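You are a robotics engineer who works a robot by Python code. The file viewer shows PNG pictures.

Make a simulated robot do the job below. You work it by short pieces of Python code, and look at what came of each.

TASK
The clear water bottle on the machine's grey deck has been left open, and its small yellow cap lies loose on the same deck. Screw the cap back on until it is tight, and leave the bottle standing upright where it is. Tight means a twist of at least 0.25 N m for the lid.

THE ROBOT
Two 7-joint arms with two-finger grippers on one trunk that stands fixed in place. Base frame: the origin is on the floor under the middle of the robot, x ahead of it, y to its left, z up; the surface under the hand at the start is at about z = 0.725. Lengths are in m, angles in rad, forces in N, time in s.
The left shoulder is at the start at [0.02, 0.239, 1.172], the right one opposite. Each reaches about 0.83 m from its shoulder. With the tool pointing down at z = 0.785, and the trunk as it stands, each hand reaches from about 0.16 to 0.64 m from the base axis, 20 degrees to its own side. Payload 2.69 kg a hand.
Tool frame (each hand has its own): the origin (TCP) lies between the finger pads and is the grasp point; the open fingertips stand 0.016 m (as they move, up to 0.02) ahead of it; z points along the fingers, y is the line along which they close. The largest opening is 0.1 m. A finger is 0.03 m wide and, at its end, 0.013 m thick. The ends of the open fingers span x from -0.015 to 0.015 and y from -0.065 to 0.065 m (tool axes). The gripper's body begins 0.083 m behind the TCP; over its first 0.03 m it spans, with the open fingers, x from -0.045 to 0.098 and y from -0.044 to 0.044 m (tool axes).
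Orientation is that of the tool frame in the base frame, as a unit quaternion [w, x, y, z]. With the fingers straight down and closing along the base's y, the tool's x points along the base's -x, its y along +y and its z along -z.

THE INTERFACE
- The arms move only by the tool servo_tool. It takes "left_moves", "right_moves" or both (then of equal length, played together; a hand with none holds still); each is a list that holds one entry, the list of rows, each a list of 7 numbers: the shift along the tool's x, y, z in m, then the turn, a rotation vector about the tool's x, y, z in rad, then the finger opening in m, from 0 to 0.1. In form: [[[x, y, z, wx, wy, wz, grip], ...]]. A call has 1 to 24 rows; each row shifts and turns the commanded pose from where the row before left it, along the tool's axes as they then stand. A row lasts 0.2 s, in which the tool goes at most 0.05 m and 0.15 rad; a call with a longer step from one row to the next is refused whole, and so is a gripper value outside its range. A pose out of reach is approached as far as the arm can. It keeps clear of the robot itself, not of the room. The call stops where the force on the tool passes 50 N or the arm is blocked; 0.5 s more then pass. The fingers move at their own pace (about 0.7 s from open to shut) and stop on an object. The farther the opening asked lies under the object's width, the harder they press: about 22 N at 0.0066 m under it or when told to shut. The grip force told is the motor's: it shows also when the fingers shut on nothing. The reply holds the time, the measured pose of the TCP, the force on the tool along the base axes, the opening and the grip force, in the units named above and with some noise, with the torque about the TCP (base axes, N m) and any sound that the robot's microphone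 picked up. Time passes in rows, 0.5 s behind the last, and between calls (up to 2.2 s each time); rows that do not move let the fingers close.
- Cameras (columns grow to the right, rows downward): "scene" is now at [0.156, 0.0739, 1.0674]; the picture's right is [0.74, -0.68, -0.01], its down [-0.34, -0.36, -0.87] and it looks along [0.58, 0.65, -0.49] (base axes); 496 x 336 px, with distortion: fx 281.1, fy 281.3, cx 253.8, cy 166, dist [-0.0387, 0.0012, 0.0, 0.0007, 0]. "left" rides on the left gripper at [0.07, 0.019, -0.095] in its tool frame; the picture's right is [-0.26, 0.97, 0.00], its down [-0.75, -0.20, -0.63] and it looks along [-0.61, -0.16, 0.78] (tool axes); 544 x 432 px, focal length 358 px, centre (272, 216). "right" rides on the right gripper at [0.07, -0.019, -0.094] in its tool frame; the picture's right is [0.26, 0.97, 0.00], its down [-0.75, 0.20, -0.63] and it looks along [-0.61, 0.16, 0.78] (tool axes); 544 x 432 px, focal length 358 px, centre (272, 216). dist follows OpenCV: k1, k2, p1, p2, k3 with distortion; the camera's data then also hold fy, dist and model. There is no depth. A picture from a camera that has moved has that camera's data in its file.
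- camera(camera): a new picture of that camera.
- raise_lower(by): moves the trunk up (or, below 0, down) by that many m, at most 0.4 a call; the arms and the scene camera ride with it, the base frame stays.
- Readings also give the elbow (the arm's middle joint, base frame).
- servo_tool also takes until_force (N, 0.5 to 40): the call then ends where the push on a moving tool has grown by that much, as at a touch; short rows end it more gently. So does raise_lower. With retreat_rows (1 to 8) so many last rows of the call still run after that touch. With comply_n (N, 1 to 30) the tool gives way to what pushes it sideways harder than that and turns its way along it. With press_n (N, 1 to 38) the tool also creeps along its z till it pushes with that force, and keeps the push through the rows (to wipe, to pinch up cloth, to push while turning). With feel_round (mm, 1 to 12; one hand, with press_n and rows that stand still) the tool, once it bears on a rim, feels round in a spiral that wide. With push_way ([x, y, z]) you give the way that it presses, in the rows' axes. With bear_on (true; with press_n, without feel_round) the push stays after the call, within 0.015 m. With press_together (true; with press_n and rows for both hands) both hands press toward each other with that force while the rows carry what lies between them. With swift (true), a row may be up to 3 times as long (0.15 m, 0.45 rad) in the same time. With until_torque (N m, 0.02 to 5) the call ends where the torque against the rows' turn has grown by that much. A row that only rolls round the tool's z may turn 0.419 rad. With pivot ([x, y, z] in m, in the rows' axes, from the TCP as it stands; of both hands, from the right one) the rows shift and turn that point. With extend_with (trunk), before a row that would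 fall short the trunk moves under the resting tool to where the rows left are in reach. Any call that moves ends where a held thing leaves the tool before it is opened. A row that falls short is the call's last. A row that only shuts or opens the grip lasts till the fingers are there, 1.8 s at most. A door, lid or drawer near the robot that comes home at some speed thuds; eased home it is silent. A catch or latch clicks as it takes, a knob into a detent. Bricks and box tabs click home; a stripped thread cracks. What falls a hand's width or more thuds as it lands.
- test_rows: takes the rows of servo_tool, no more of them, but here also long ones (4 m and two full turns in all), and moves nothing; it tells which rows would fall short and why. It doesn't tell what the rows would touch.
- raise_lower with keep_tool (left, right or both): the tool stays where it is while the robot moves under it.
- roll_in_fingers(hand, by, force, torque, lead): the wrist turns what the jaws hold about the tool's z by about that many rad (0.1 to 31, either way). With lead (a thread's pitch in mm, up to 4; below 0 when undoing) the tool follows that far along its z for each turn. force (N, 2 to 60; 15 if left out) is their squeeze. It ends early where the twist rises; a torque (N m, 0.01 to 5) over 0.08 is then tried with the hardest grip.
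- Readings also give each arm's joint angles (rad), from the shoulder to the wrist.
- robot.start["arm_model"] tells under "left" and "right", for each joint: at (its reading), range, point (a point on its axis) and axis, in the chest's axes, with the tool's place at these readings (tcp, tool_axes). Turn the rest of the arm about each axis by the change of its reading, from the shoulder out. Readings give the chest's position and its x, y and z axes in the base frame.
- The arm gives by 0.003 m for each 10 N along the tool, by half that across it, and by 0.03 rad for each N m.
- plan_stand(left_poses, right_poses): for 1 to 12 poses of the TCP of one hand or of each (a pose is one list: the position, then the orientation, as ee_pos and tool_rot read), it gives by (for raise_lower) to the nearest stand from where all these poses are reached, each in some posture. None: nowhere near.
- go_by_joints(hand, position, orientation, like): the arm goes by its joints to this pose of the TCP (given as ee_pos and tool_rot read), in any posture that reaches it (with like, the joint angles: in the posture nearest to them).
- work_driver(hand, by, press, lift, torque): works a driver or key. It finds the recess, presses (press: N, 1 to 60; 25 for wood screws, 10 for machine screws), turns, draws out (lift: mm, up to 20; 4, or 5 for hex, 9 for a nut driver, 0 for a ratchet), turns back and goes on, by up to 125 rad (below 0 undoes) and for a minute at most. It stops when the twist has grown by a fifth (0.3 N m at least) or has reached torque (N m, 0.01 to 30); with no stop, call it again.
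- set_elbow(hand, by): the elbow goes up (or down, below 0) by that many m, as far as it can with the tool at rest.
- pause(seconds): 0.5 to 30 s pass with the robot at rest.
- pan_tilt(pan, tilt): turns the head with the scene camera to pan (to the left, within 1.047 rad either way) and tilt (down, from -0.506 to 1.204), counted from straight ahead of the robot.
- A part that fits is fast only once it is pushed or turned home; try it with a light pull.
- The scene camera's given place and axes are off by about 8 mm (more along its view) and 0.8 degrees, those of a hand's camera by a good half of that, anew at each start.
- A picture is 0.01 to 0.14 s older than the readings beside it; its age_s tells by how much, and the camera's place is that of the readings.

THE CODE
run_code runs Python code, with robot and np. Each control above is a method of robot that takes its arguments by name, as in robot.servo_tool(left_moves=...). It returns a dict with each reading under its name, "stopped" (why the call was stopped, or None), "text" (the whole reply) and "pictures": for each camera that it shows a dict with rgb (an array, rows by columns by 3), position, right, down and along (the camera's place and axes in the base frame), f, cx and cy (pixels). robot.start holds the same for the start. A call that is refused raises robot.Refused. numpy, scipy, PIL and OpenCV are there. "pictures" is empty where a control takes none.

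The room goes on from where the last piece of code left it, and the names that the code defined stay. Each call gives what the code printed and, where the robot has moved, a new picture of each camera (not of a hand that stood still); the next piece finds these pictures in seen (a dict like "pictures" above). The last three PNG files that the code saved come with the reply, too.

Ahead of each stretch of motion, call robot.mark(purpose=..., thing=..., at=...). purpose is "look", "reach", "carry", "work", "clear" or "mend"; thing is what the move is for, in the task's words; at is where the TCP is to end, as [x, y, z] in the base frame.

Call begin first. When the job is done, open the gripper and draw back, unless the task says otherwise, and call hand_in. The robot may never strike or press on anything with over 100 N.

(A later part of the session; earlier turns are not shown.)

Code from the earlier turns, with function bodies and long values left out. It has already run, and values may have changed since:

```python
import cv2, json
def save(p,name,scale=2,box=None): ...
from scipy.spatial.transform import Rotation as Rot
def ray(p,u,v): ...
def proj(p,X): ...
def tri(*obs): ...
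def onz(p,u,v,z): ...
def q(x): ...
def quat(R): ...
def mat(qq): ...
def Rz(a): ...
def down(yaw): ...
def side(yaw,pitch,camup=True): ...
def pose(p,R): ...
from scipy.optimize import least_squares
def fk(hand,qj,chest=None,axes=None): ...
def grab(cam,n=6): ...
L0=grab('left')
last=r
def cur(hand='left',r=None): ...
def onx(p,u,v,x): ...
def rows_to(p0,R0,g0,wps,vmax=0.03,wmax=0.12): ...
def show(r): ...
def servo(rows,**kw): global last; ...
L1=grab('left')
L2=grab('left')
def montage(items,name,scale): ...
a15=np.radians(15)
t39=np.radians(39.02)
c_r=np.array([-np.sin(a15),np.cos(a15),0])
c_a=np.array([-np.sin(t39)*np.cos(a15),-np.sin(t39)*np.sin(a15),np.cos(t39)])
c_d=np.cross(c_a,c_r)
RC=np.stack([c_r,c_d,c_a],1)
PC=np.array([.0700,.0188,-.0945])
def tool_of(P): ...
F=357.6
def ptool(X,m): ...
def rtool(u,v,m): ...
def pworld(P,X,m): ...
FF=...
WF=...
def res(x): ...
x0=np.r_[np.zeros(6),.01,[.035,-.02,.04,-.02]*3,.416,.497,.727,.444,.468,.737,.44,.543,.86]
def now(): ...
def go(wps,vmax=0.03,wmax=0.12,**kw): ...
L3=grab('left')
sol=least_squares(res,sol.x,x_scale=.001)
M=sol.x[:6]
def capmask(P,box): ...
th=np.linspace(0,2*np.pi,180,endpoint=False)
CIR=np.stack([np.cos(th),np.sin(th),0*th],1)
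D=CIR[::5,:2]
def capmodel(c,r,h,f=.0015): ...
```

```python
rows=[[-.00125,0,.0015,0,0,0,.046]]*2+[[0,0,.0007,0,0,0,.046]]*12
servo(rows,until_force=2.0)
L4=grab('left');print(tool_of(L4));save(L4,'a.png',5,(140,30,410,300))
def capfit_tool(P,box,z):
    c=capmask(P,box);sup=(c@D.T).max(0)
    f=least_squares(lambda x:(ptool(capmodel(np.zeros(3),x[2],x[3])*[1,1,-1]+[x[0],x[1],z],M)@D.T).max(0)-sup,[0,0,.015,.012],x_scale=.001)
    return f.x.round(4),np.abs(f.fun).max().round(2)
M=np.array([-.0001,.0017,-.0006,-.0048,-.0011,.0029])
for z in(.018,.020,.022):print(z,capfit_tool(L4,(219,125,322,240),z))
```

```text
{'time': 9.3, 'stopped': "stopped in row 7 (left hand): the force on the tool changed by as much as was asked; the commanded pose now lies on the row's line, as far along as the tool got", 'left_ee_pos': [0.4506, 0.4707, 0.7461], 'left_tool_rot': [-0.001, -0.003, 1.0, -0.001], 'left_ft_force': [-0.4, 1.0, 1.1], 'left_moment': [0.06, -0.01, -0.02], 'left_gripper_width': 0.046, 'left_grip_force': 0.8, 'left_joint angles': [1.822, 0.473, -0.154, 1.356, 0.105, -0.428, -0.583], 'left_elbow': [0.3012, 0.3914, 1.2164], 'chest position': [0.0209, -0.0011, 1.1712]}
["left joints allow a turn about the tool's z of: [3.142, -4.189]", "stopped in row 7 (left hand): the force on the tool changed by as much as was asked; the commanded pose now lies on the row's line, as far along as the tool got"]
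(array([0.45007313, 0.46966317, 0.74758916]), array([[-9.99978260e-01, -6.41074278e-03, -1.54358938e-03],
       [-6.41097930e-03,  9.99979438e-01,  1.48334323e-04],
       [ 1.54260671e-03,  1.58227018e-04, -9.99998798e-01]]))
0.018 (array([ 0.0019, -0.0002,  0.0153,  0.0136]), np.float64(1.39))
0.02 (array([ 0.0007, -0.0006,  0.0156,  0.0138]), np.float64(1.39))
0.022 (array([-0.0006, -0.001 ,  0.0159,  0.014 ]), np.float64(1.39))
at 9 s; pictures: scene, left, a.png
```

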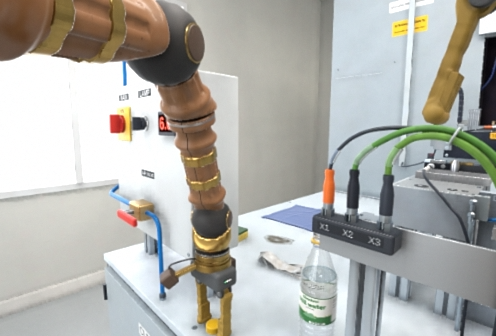

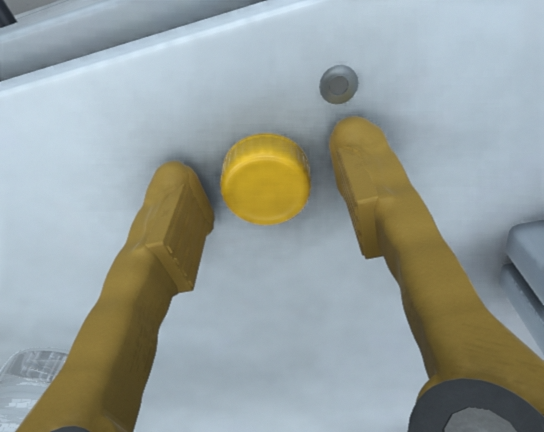

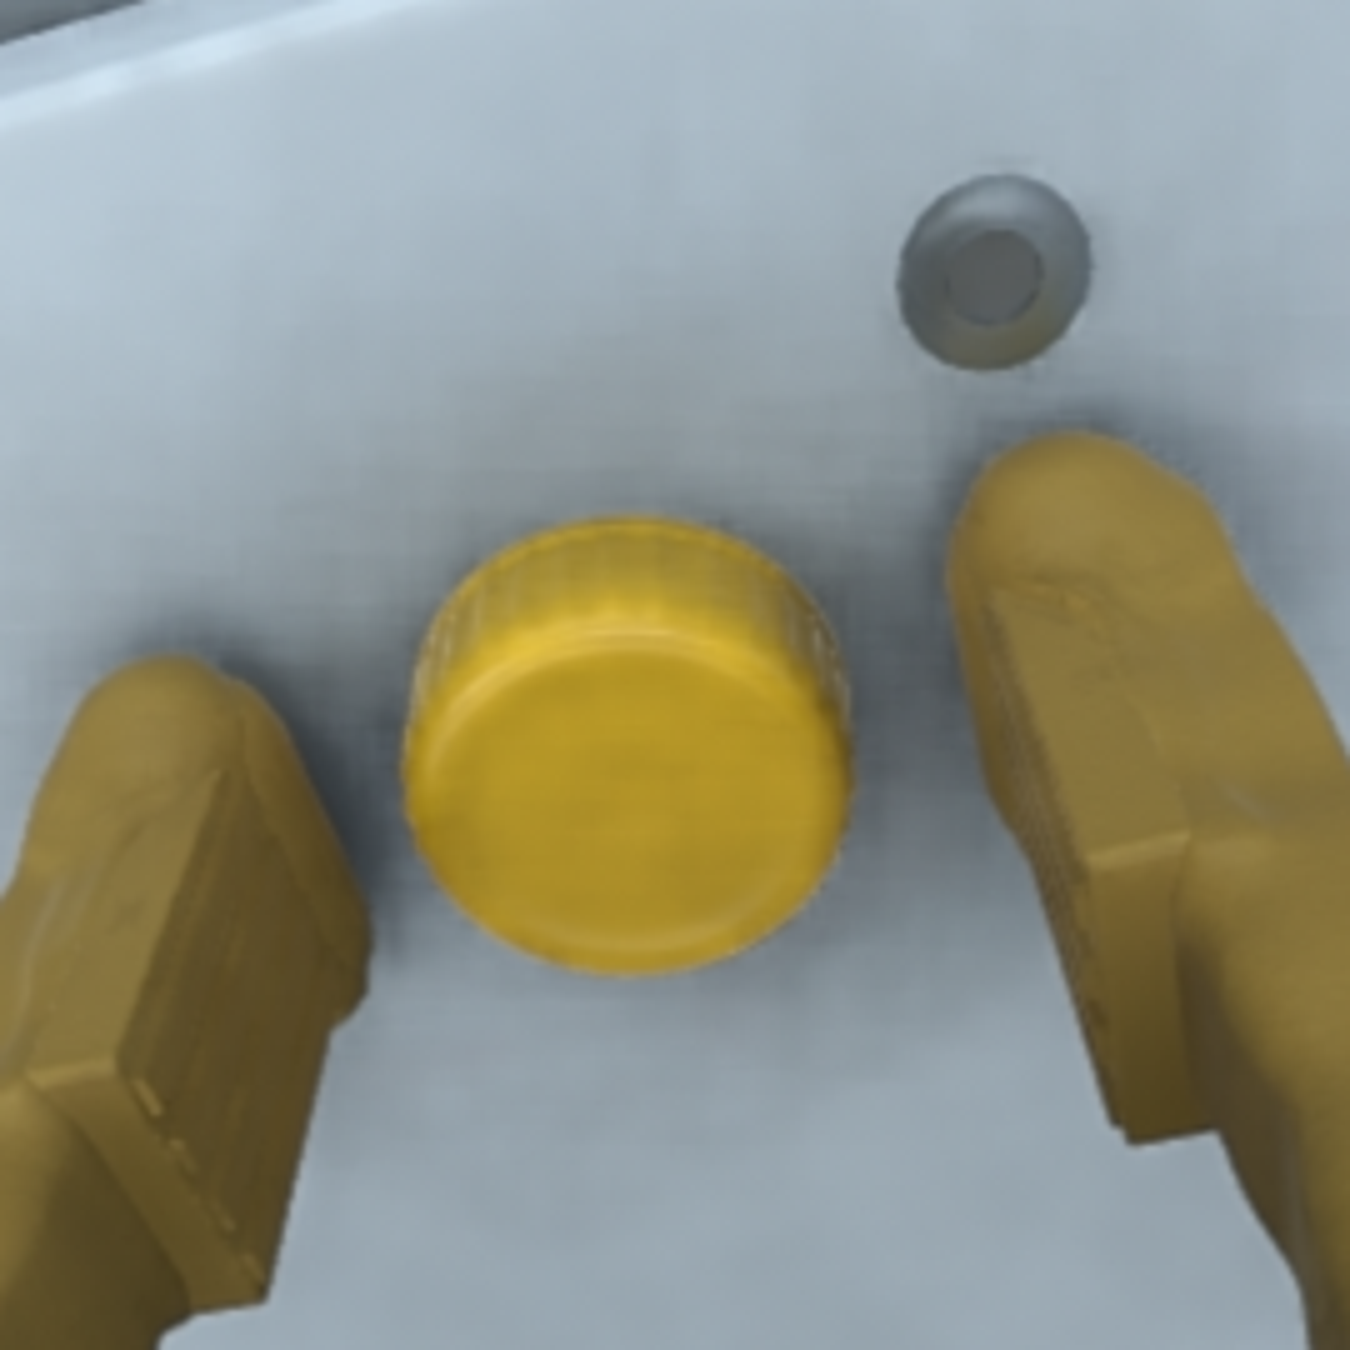

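```python
servo([[.0005,-.0006,-.0011,0,0,0,.046],[0,0,0,0,0,0,0.0],[0,0,0,0,0,0,0.0],[0,0,0,0,0,0,0.0]])
L5=grab('left');print(tool_of(L5));save(L5,'a.png',6,(160,80,380,290))
```

```text
{'time': 10.7, 'stopped': None, 'left_ee_pos': [0.4498, 0.4705, 0.747], 'left_tool_rot': [-0.002, -0.003, 1.0, -0.001], 'left_ft_force': [0.7, -0.1, -0.9], 'left_moment': [-0.01, 0.01, 0.0], 'left_gripper_width': 0.0314, 'left_grip_force': 21.1, 'left_joint angles': [1.829, 0.475, -0.155, 1.36, 0.103, -0.433, -0.585], 'left_elbow': [0.3049, 0.3879, 1.2189], 'chest position': [0.0209, -0.001, 1.1712]}
["left joints allow a turn about the tool's z of: [3.142, -4.189]"]
(array([0.4501917 , 0.47016678, 0.74890662]), array([[-0.9999831 , -0.00537977, -0.00220378],
       [-0.00537253,  0.9999802 , -0.00327691],
       [ 0.00222136, -0.00326501, -0.9999922 ]]))
at 11 s; pictures: scene, left, a.png
```

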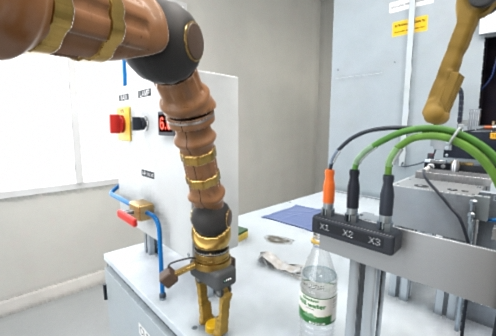

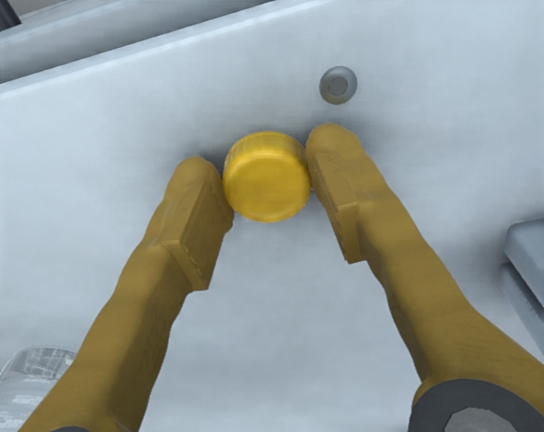

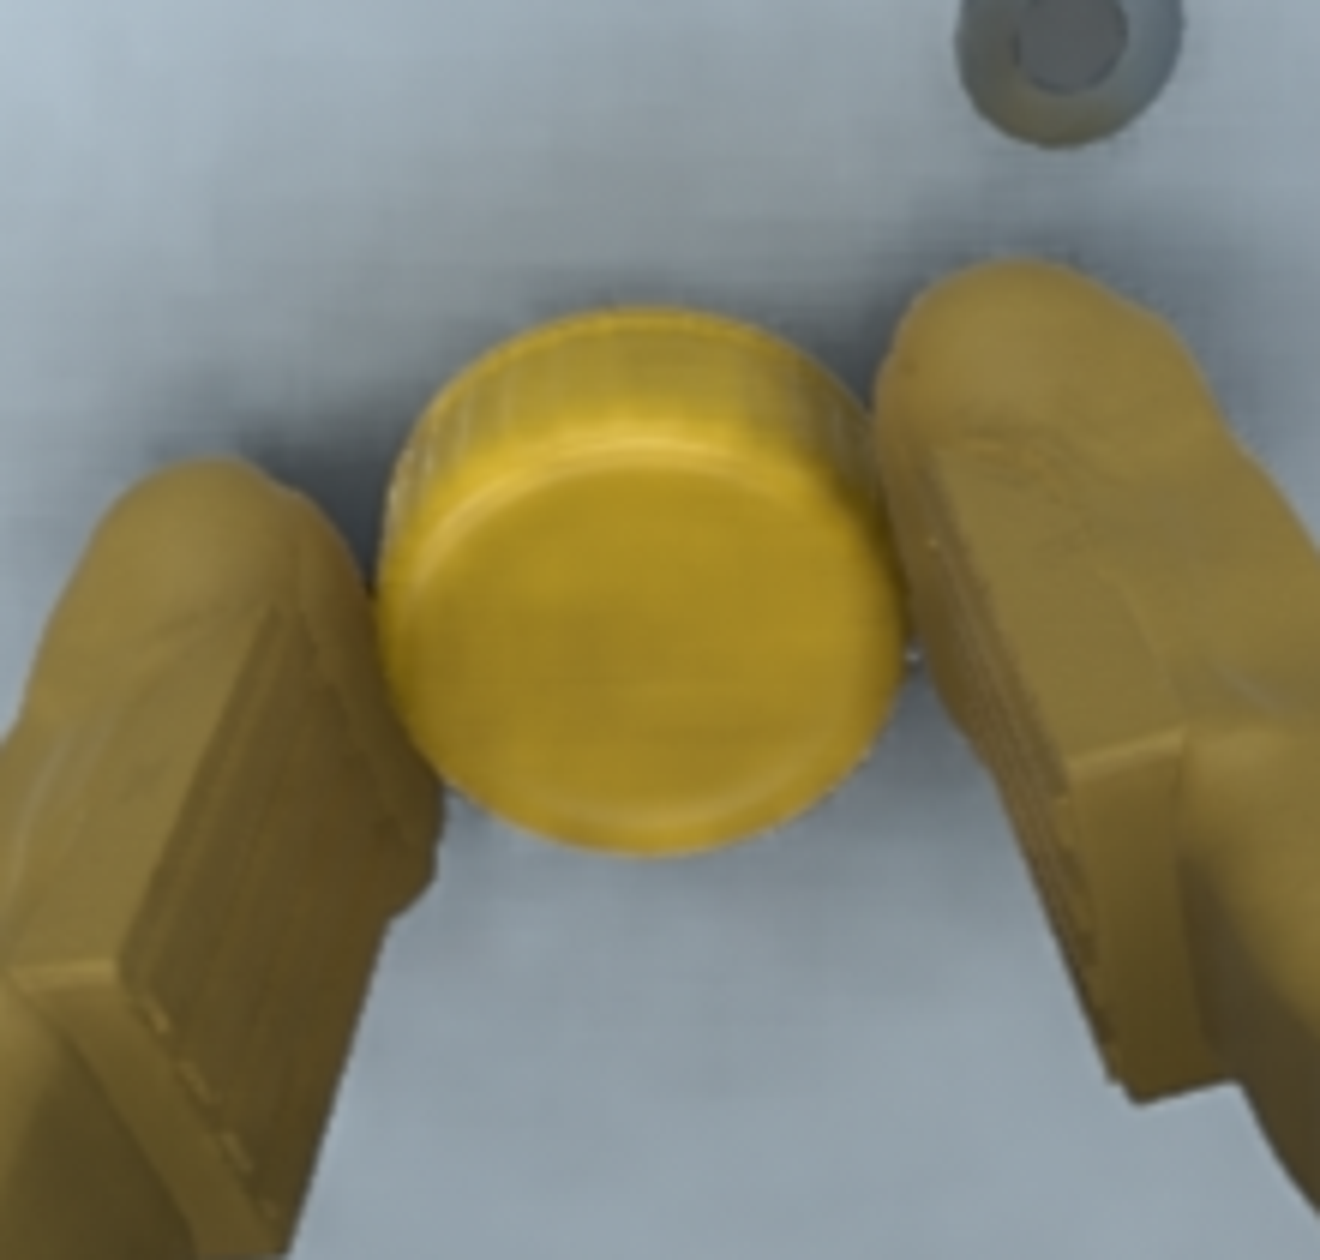

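```python
robot.mark(purpose='carry',thing='yellow cap',at=[.553,.312,.955])
wps=[([.453,.465,.79],down(0),0),([.485,.435,.92],down(0),0),([.52,.41,.98],down(0),0),([.55,.385,1.005],down(0),0)]
p,R=now();print(robot.test_rows(left_moves=[rows_to(p,R,0,wps+[([.553,.312,.99],down(0),0),([.553,.312,.95],down(0),0)],.04)])['text'])
go(wps,vmax=.035)
L6=grab('left');print(tool_of(L6));save(L6,'a.png',2.5);save(L6,'b.png',10,(70,90,190,210));S6=grab('scene');save(S6,'c.png',5,(220,20,420,280))
```

```text
every row is in reach
{'time': 13.7, 'stopped': None, 'left_ee_pos': [0.5512, 0.3854, 1.0018], 'left_tool_rot': [0.0, 0.001, 1.0, 0.0], 'left_ft_force': [-0.7, -0.4, 0.5], 'left_moment': [0.0, 0.01, -0.03], 'left_gripper_width': 0.0314, 'left_grip_force': 22.4, 'left_joint angles': [2.279, 0.168, -0.244, 1.285, 0.099, -0.972, -0.344], 'left_elbow': [0.2794, 0.2984, 1.3566], 'chest position': [0.021, -0.0011, 1.1712]}
["left joints allow a turn about the tool's z of: [3.142, -3.84]"]
(array([0.55063617, 0.38508183, 1.00485637]), array([[-9.99993767e-01,  3.53045614e-03,  3.15259717e-05],
       [ 3.53052212e-03,  9.99990837e-01,  2.42110534e-03],
       [-2.29780767e-05,  2.42120155e-03, -9.99997069e-01]]))
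at 14 s; pictures: scene, left, a.png, b.png, c.png
```

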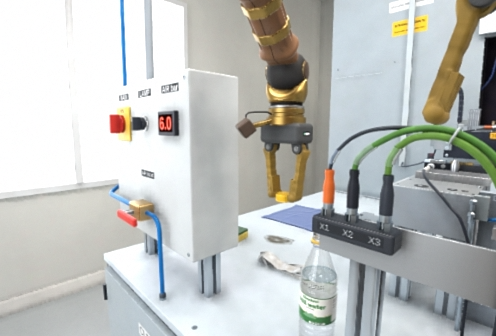

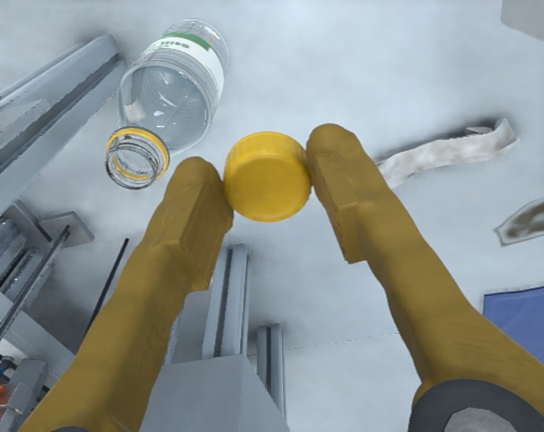

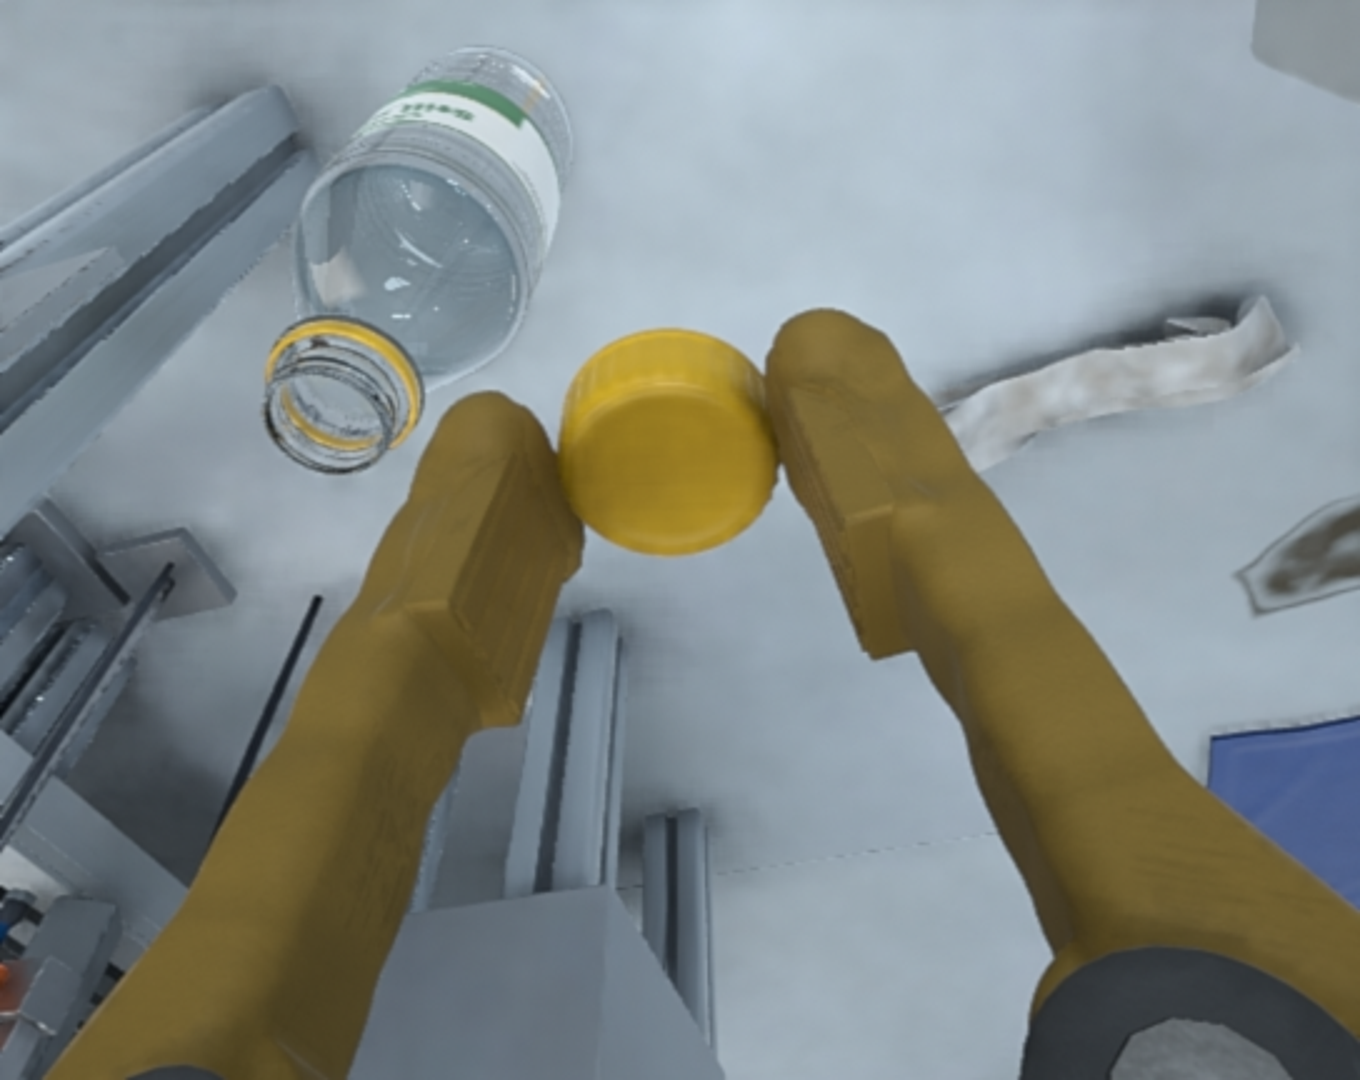

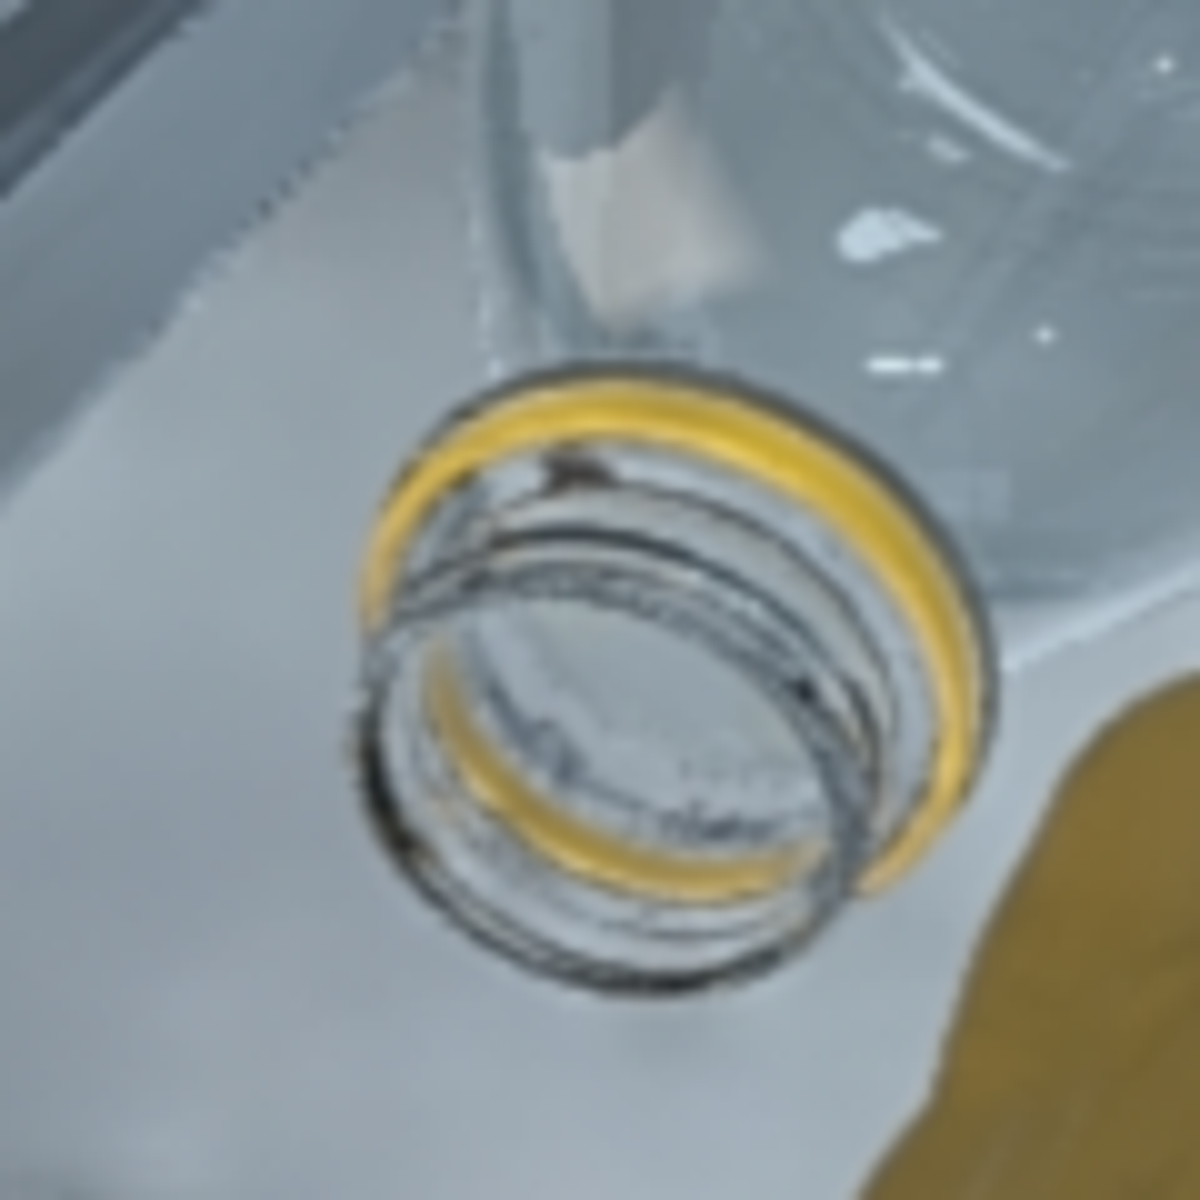

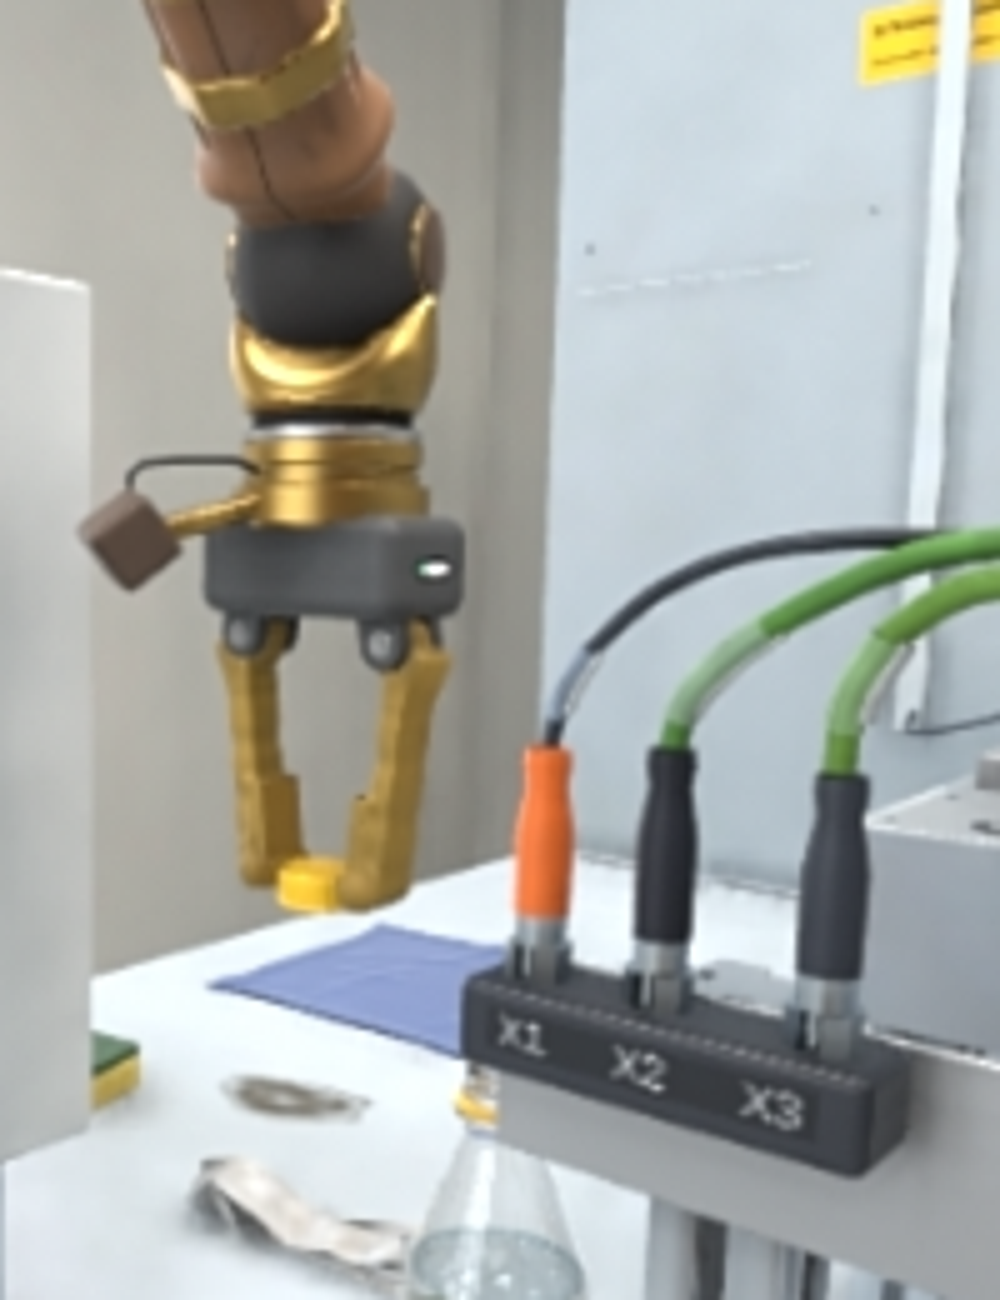

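```python
def pts(l,o,sc): return np.array(l,float)/sc+o
rim6=pts([(356,750),(375,830),(430,905),(520,968),(650,998),(760,978),(830,925),(868,840),(855,750),(790,660),(690,595),(570,565),(450,590),(375,660)],(70,90),10)
rim0=pts([(480,985),(500,1030),(560,1055),(620,1040),(645,1000)],(140,140),8)
ring6=pts([(385,515),(450,437),(530,392),(620,378),(730,398),(830,460),(920,550),(972,650),(980,720)],(70,90),10)
ring0=pts([(475,920),(500,870),(570,851),(640,875),(680,930)],(140,140),8)
def wray(P,u,v,m=None):
    m=M if m is None else m;p,R=tool_of(P);o,d=rtool(u,v,m);return p+R@o,R@d
def wz(P,u,v,z):
    o,d=wray(P,u,v);return o+d*(z-o[2])/d[2]
def circ(P,uv,z):
    X=np.array([wz(P,u,v,z)[:2] for u,v in uv]);f=least_squares(lambda c:np.linalg.norm(X-c[:2],axis=1)-c[2],[*X.mean(0),.015],x_scale=.001);return f.x.round(4),np.abs(f.fun).max().round(4)
for z in(.93,.935,.94,.945):print('rim',z,circ(L6,rim6,z),circ(L0,rim0,z))
for z in(.915,.92,.925,.93):print('ring',z,circ(L6,ring6,z),circ(L0,ring0,z))
for z in(.92,.93,.94):print('plate low',wz(L0,140+320/8,140+802/8,z).round(4))
for z in(.97,.98,.99):print('plate top',wz(L0,140+228/8,140+1118/8,z).round(4),wz(L0,140+175/8,140+1112/8,z).round(4))
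print('orange',wz(L0,312/2.5,818/2.5,1.048))
```

```text
rim 0.93 (array([0.5618, 0.3031, 0.0139]), np.float64(0.0005)) (array([0.5679, 0.303 , 0.0131]), np.float64(0.0003))
rim 0.935 (array([0.5594, 0.3061, 0.0135]), np.float64(0.0005)) (array([0.5632, 0.3056, 0.0129]), np.float64(0.0003))
rim 0.94 (array([0.557 , 0.3091, 0.0131]), np.float64(0.0004)) (array([0.5586, 0.3082, 0.0127]), np.float64(0.0003))
rim 0.945 (array([0.5546, 0.3121, 0.0127]), np.float64(0.0004)) (array([0.5539, 0.3107, 0.0125]), np.float64(0.0003))
ring 0.915 (array([0.5615, 0.3026, 0.0172]), np.float64(0.0004)) (array([0.5669, 0.3037, 0.0166]), np.float64(0.0004))
ring 0.92 (array([0.5594, 0.3053, 0.0167]), np.float64(0.0004)) (array([0.5625, 0.3061, 0.0164]), np.float64(0.0003))
ring 0.925 (array([0.5572, 0.3081, 0.0162]), np.float64(0.0003)) (array([0.5581, 0.3086, 0.0161]), np.float64(0.0003))
ring 0.93 (array([0.555 , 0.3109, 0.0158]), np.float64(0.0003)) (array([0.5536, 0.311 , 0.0159]), np.float64(0.0003))
plate low [0.5271 0.2773 0.92  ]
plate low [0.5193 0.283  0.93  ]
plate low [0.5115 0.2888 0.94  ]
plate top [0.5416 0.2677 0.97  ] [0.5385 0.2608 0.97  ]
plate top [0.5319 0.2749 0.98  ] [0.5289 0.2682 0.98  ]
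plate top [0.5222 0.282  0.99  ] [0.5193 0.2756 0.99  ]
orange [0.51687773 0.25400404 1.048     ]
at 14 s; pictures: none, as the robot has not moved
```

```python
go([([.5555,.325,.999],down(0),0),([.556,.310,.992],down(0),0)],vmax=.02)
L7=grab('left');print(tool_of(L7));save(L7,'a.png',2.5);save(L7,'b.png',8,(210,70,350,230));S7=grab('scene');save(S7,'c.png',5,(220,20,420,280))
```

```text
{'time': 15.4, 'stopped': None, 'left_ee_pos': [0.5547, 0.3091, 0.991], 'left_tool_rot': [0.0, 0.001, 1.0, 0.0], 'left_ft_force': [-0.5, 0.5, -0.3], 'left_moment': [-0.03, -0.02, 0.02], 'left_gripper_width': 0.0314, 'left_grip_force': 21.8, 'left_joint angles': [2.283, 0.035, -0.178, 1.361, 0.143, -0.915, -0.232], 'left_elbow': [0.28, 0.2542, 1.3622], 'chest position': [0.021, -0.0011, 1.1712]}
["left joints allow a turn about the tool's z of: [3.316, -3.142]"]
(array([0.55537994, 0.31019439, 0.9933148 ]), array([[-0.99999717,  0.0010775 ,  0.00212061],
       [ 0.00108132,  0.9999978 ,  0.00179934],
       [-0.00211866,  0.00180163, -0.99999613]]))
at 15 s; pictures: scene, left, a.png, b.png, c.png
```

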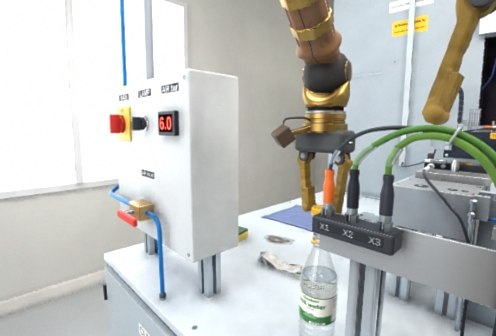

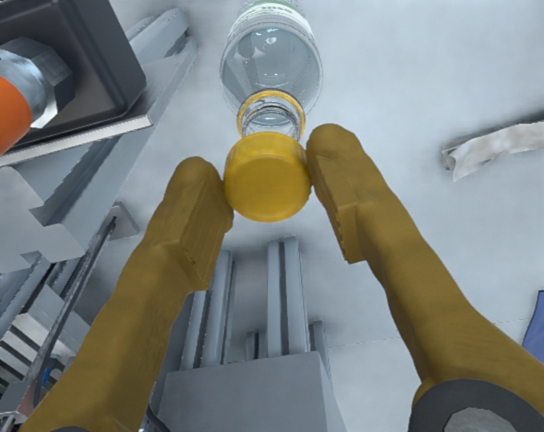

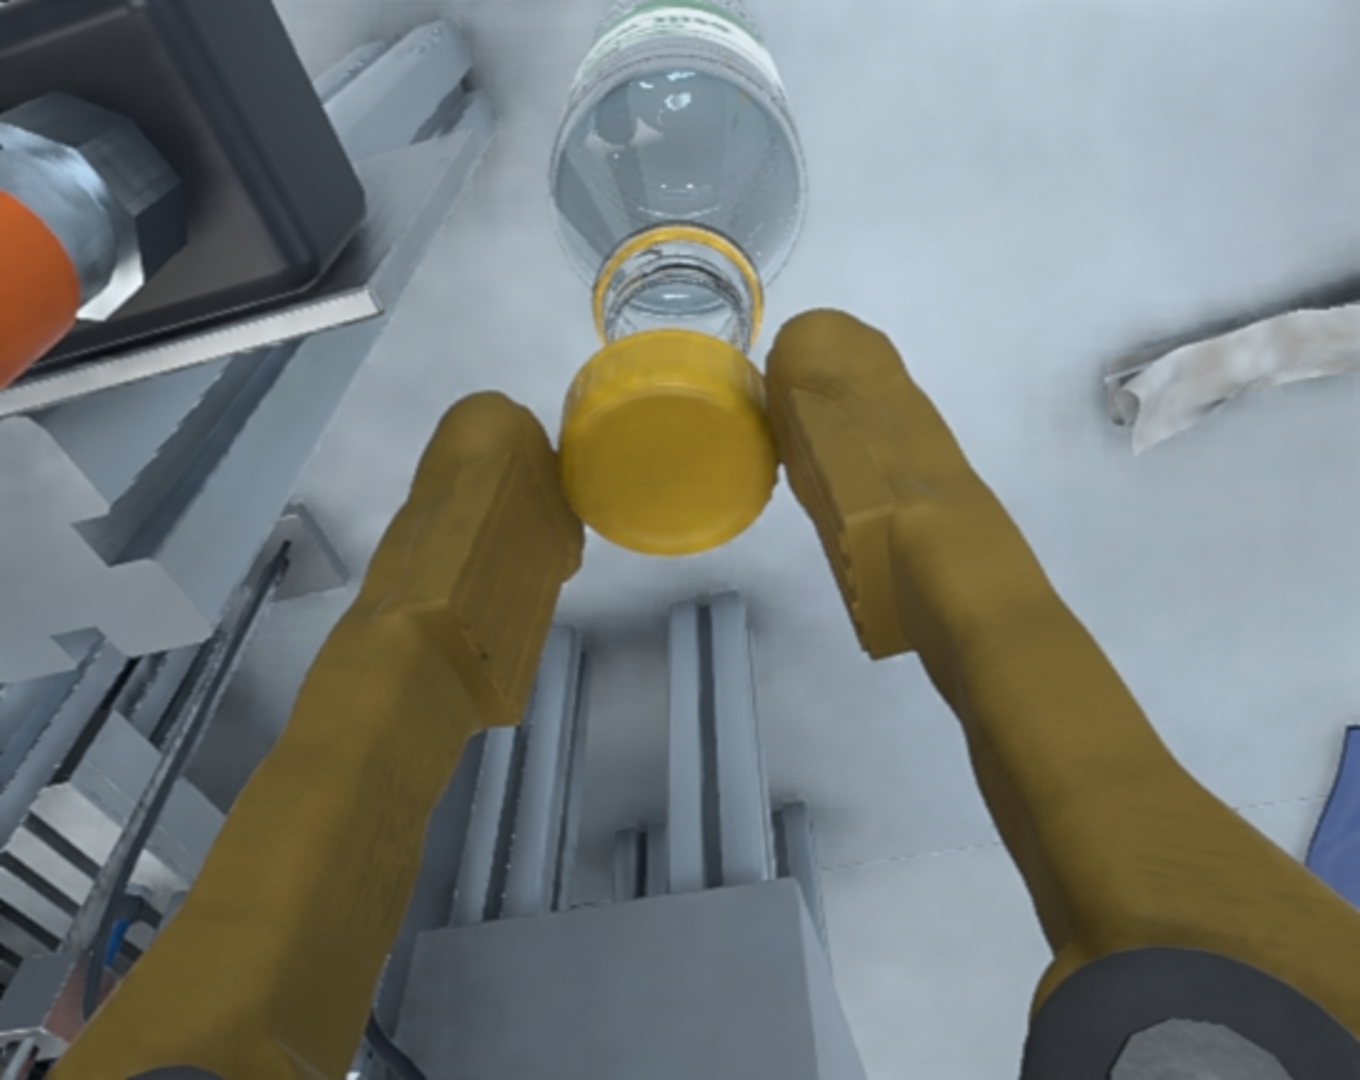

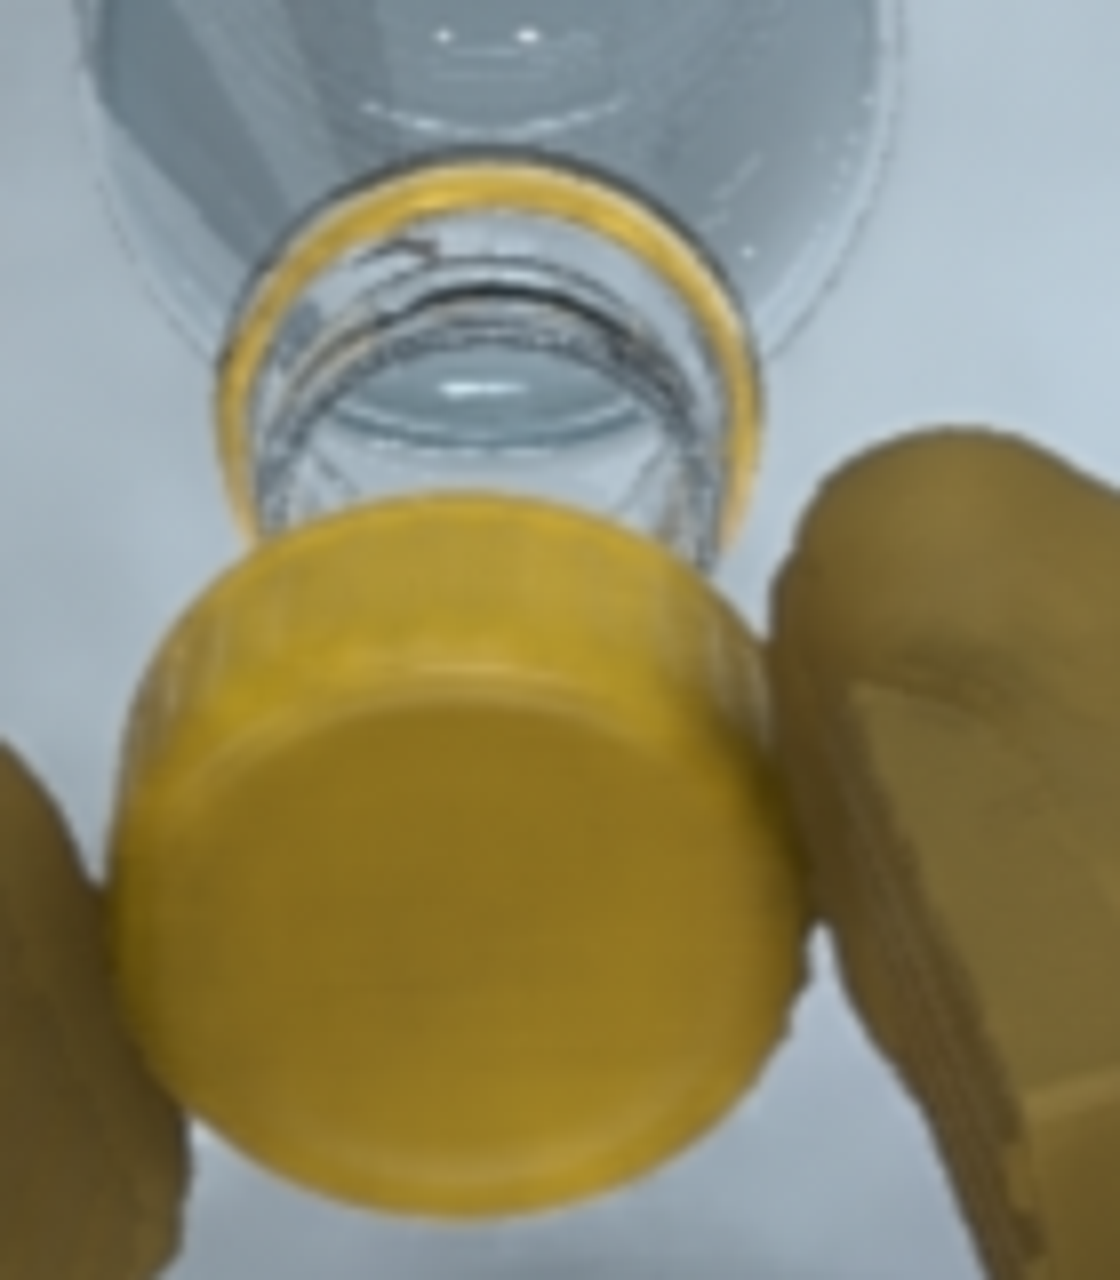

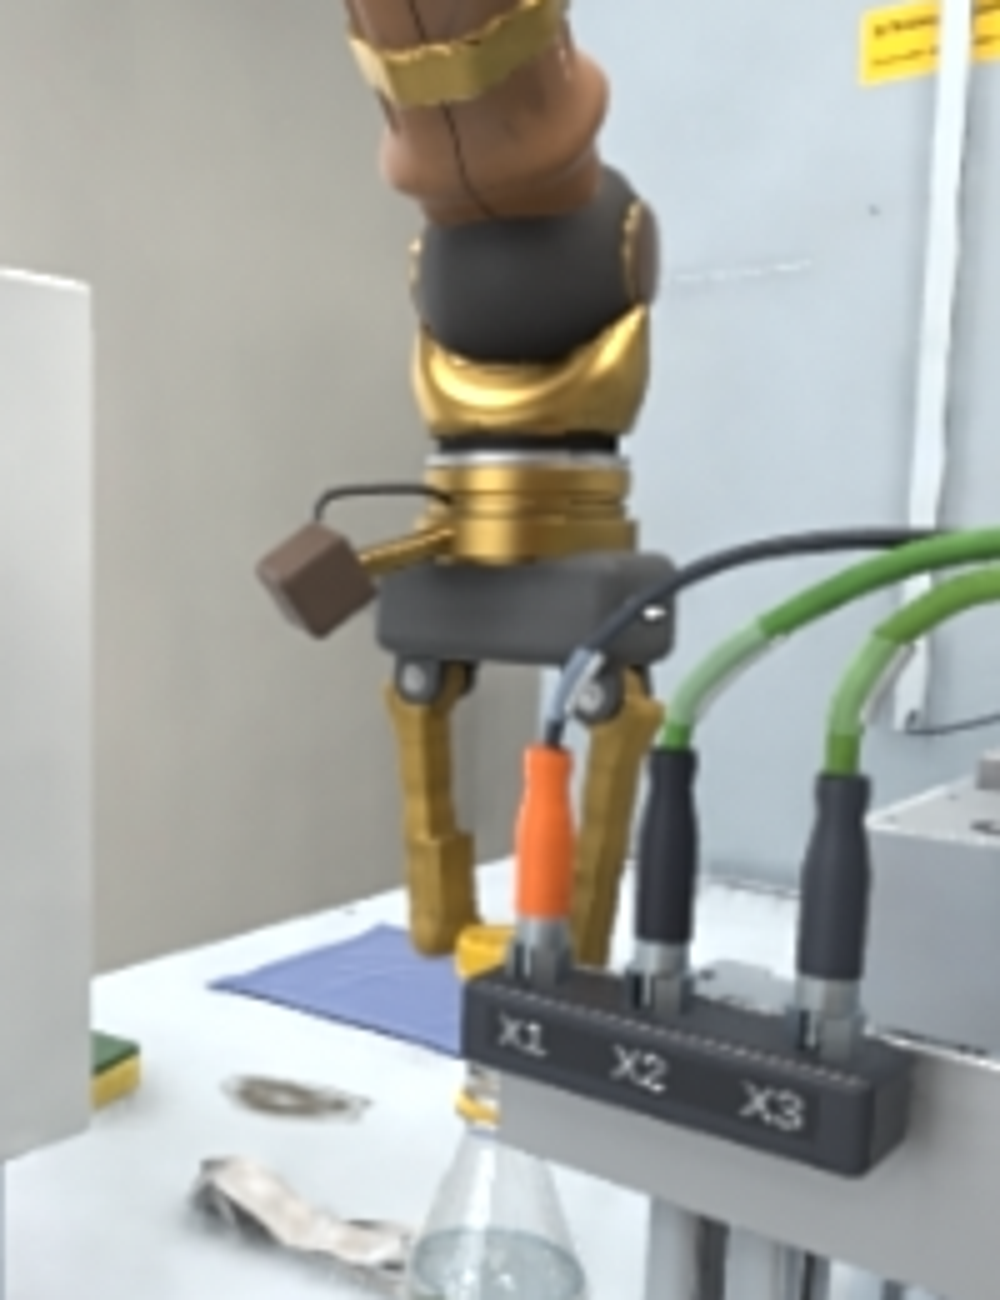

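```python
ring7=pts([(222,400),(250,305),(320,222),(400,178),(490,163),(580,180),(660,228),(725,305),(758,400)],(210,70),8)
rim7=pts([(258,520),(272,445),(320,382),(400,335),(490,320),(580,338),(660,388),(708,455),(722,520)],(210,70),8)
for z in(.935,.94,.945):print('rim',z,circ(L6,rim6,z),circ(L7,rim7,z))
for z in(.92,.925,.93):print('ring',z,circ(L6,ring6,z),circ(L7,ring7,z))
capo=pts([(135,710),(180,615),(260,542),(360,503),(465,490),(570,503),(660,540),(730,600),(105,900),(125,1010),(190,1115),(300,1188),(460,1222),(600,1195),(720,1125),(785,1030)],(210,70),8)
def capfit_pts(uv,z,x0=(0,0,.0156,.0138)):
    def f(x):
        h=cv2.convexHull(ptool(capmodel(np.zeros(3),x[2],x[3])*[1,1,-1]+[x[0],x[1],z],M).astype(np.float32))
        return [cv2.pointPolygonTest(h,(float(u),float(v)),True) for u,v in uv]
    r=least_squares(lambda y:f(y-1),np.array(x0)+1,diff_step=2e-5);return (r.x-1).round(4),np.abs(r.fun).max().round(2)
for z in(.019,.021,.023):print(z,capfit_pts(capo,z))
for z in(.97,.98,.99,1.0):print('plate top',wz(L7,382/2.5,312/2.5,z).round(4),wz(L0,140+228/8,140+1120/8,z).round(4))
for z in(.92,.93,.94):print('plate low',wz(L7,478/2.5,132/2.5,z).round(4),wz(L0,140+320/8,140+802/8,z).round(4))
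# bottle body: water surface
w7=pts([(556,190),(575,125),(620,82),(680,68),(740,85),(780,125),(797,190),(780,250),(575,245)],(0,0),2.5)
w6=pts([(330,185),(370,165),(430,177),(485,215),(515,265),(515,315),(490,355),(440,375)],(0,0),2.5)
for z in(.85,.86,.87,.88):print('water',z,circ(L6,w6,z),circ(L7,w7,z))
```

```text
rim 0.935 (array([0.5594, 0.3061, 0.0135]), np.float64(0.0005)) (array([0.5609, 0.3101, 0.0137]), np.float64(0.0002))
rim 0.94 (array([0.557 , 0.3091, 0.0131]), np.float64(0.0004)) (array([0.5585, 0.3107, 0.0133]), np.float64(0.0002))
rim 0.945 (array([0.5546, 0.3121, 0.0127]), np.float64(0.0004)) (array([0.556 , 0.3114, 0.0128]), np.float64(0.0002))
ring 0.92 (array([0.5594, 0.3053, 0.0167]), np.float64(0.0004)) (array([0.5608, 0.3101, 0.0168]), np.float64(0.0002))
ring 0.925 (array([0.5572, 0.3081, 0.0162]), np.float64(0.0003)) (array([0.5586, 0.3107, 0.0163]), np.float64(0.0002))
ring 0.93 (array([0.555 , 0.3109, 0.0158]), np.float64(0.0003)) (array([0.5563, 0.3113, 0.0158]), np.float64(0.0002))
0.019 (array([0.002 , 0.0006, 0.0153, 0.0137]), np.float64(0.6))
0.021 (array([0.0008, 0.0002, 0.0156, 0.0139]), np.float64(0.61))
0.023 (array([-0.0003, -0.0001,  0.0159,  0.0141]), np.float64(0.61))
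plate top [0.5277 0.2758 0.97  ] [0.542  0.2675 0.97  ]
plate top [0.5241 0.2804 0.98  ] [0.5323 0.2747 0.98  ]
plate top [0.5205 0.2851 0.99  ] [0.5226 0.2818 0.99  ]
plate top [0.5169 0.2897 1.    ] [0.5129 0.289  1.    ]
plate low [0.5191 0.2849 0.92  ] [0.5271 0.2773 0.92  ]
plate low [0.5171 0.2876 0.93  ] [0.5193 0.283  0.93  ]
plate low [0.5151 0.2903 0.94  ] [0.5115 0.2888 0.94  ]
water 0.85 (array([0.5624, 0.3019, 0.0316]), np.float64(0.0008)) (array([0.5621, 0.3099, 0.0311]), np.float64(0.0007))
water 0.86 (array([0.5591, 0.306 , 0.0304]), np.float64(0.0008)) (array([0.5589, 0.3107, 0.0298]), np.float64(0.0006))
water 0.87 (array([0.5559, 0.3102, 0.0291]), np.float64(0.0007)) (array([0.5556, 0.3116, 0.0285]), np.float64(0.0006))
water 0.88 (array([0.5526, 0.3143, 0.0278]), np.float64(0.0007)) (array([0.5524, 0.3125, 0.0272]), np.float64(0.0006))
at 15 s; pictures: none, as the robot has not moved
```

```python
servo([[-.0005,.0003,.010,0,0,0,0],[-.0005,.0003,.009,0,0,0,0],[-.0005,.0003,.005,0,0,0,0]])
L8=grab('left');print(tool_of(L8));save(L8,'b.png',8,(210,70,350,230));S8=grab('scene');save(S8,'c.png',12,(280,190,360,280))
```

```text
{'time': 16.5, 'stopped': None, 'left_ee_pos': [0.555, 0.308, 0.966], 'left_tool_rot': [0.0, 0.001, 1.0, 0.0], 'left_ft_force': [0.5, 0.7, -1.4], 'left_moment': [0.01, 0.01, 0.02], 'left_gripper_width': 0.0314, 'left_grip_force': 21.8, 'left_joint angles': [2.232, 0.04, -0.171, 1.358, 0.145, -0.866, -0.234], 'left_elbow': [0.2924, 0.2592, 1.3501], 'chest position': [0.021, -0.001, 1.1712]}
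["left joints allow a turn about the tool's z of: [3.316, -3.316]"]
(array([0.5562731 , 0.30883619, 0.967847  ]), array([[-0.9999979 ,  0.00171934,  0.00111718],
       [ 0.00172119,  0.99999715,  0.00165731],
       [-0.00111433,  0.00165923, -0.999998  ]]))
at 16 s; pictures: scene, left, b.png, c.png
```

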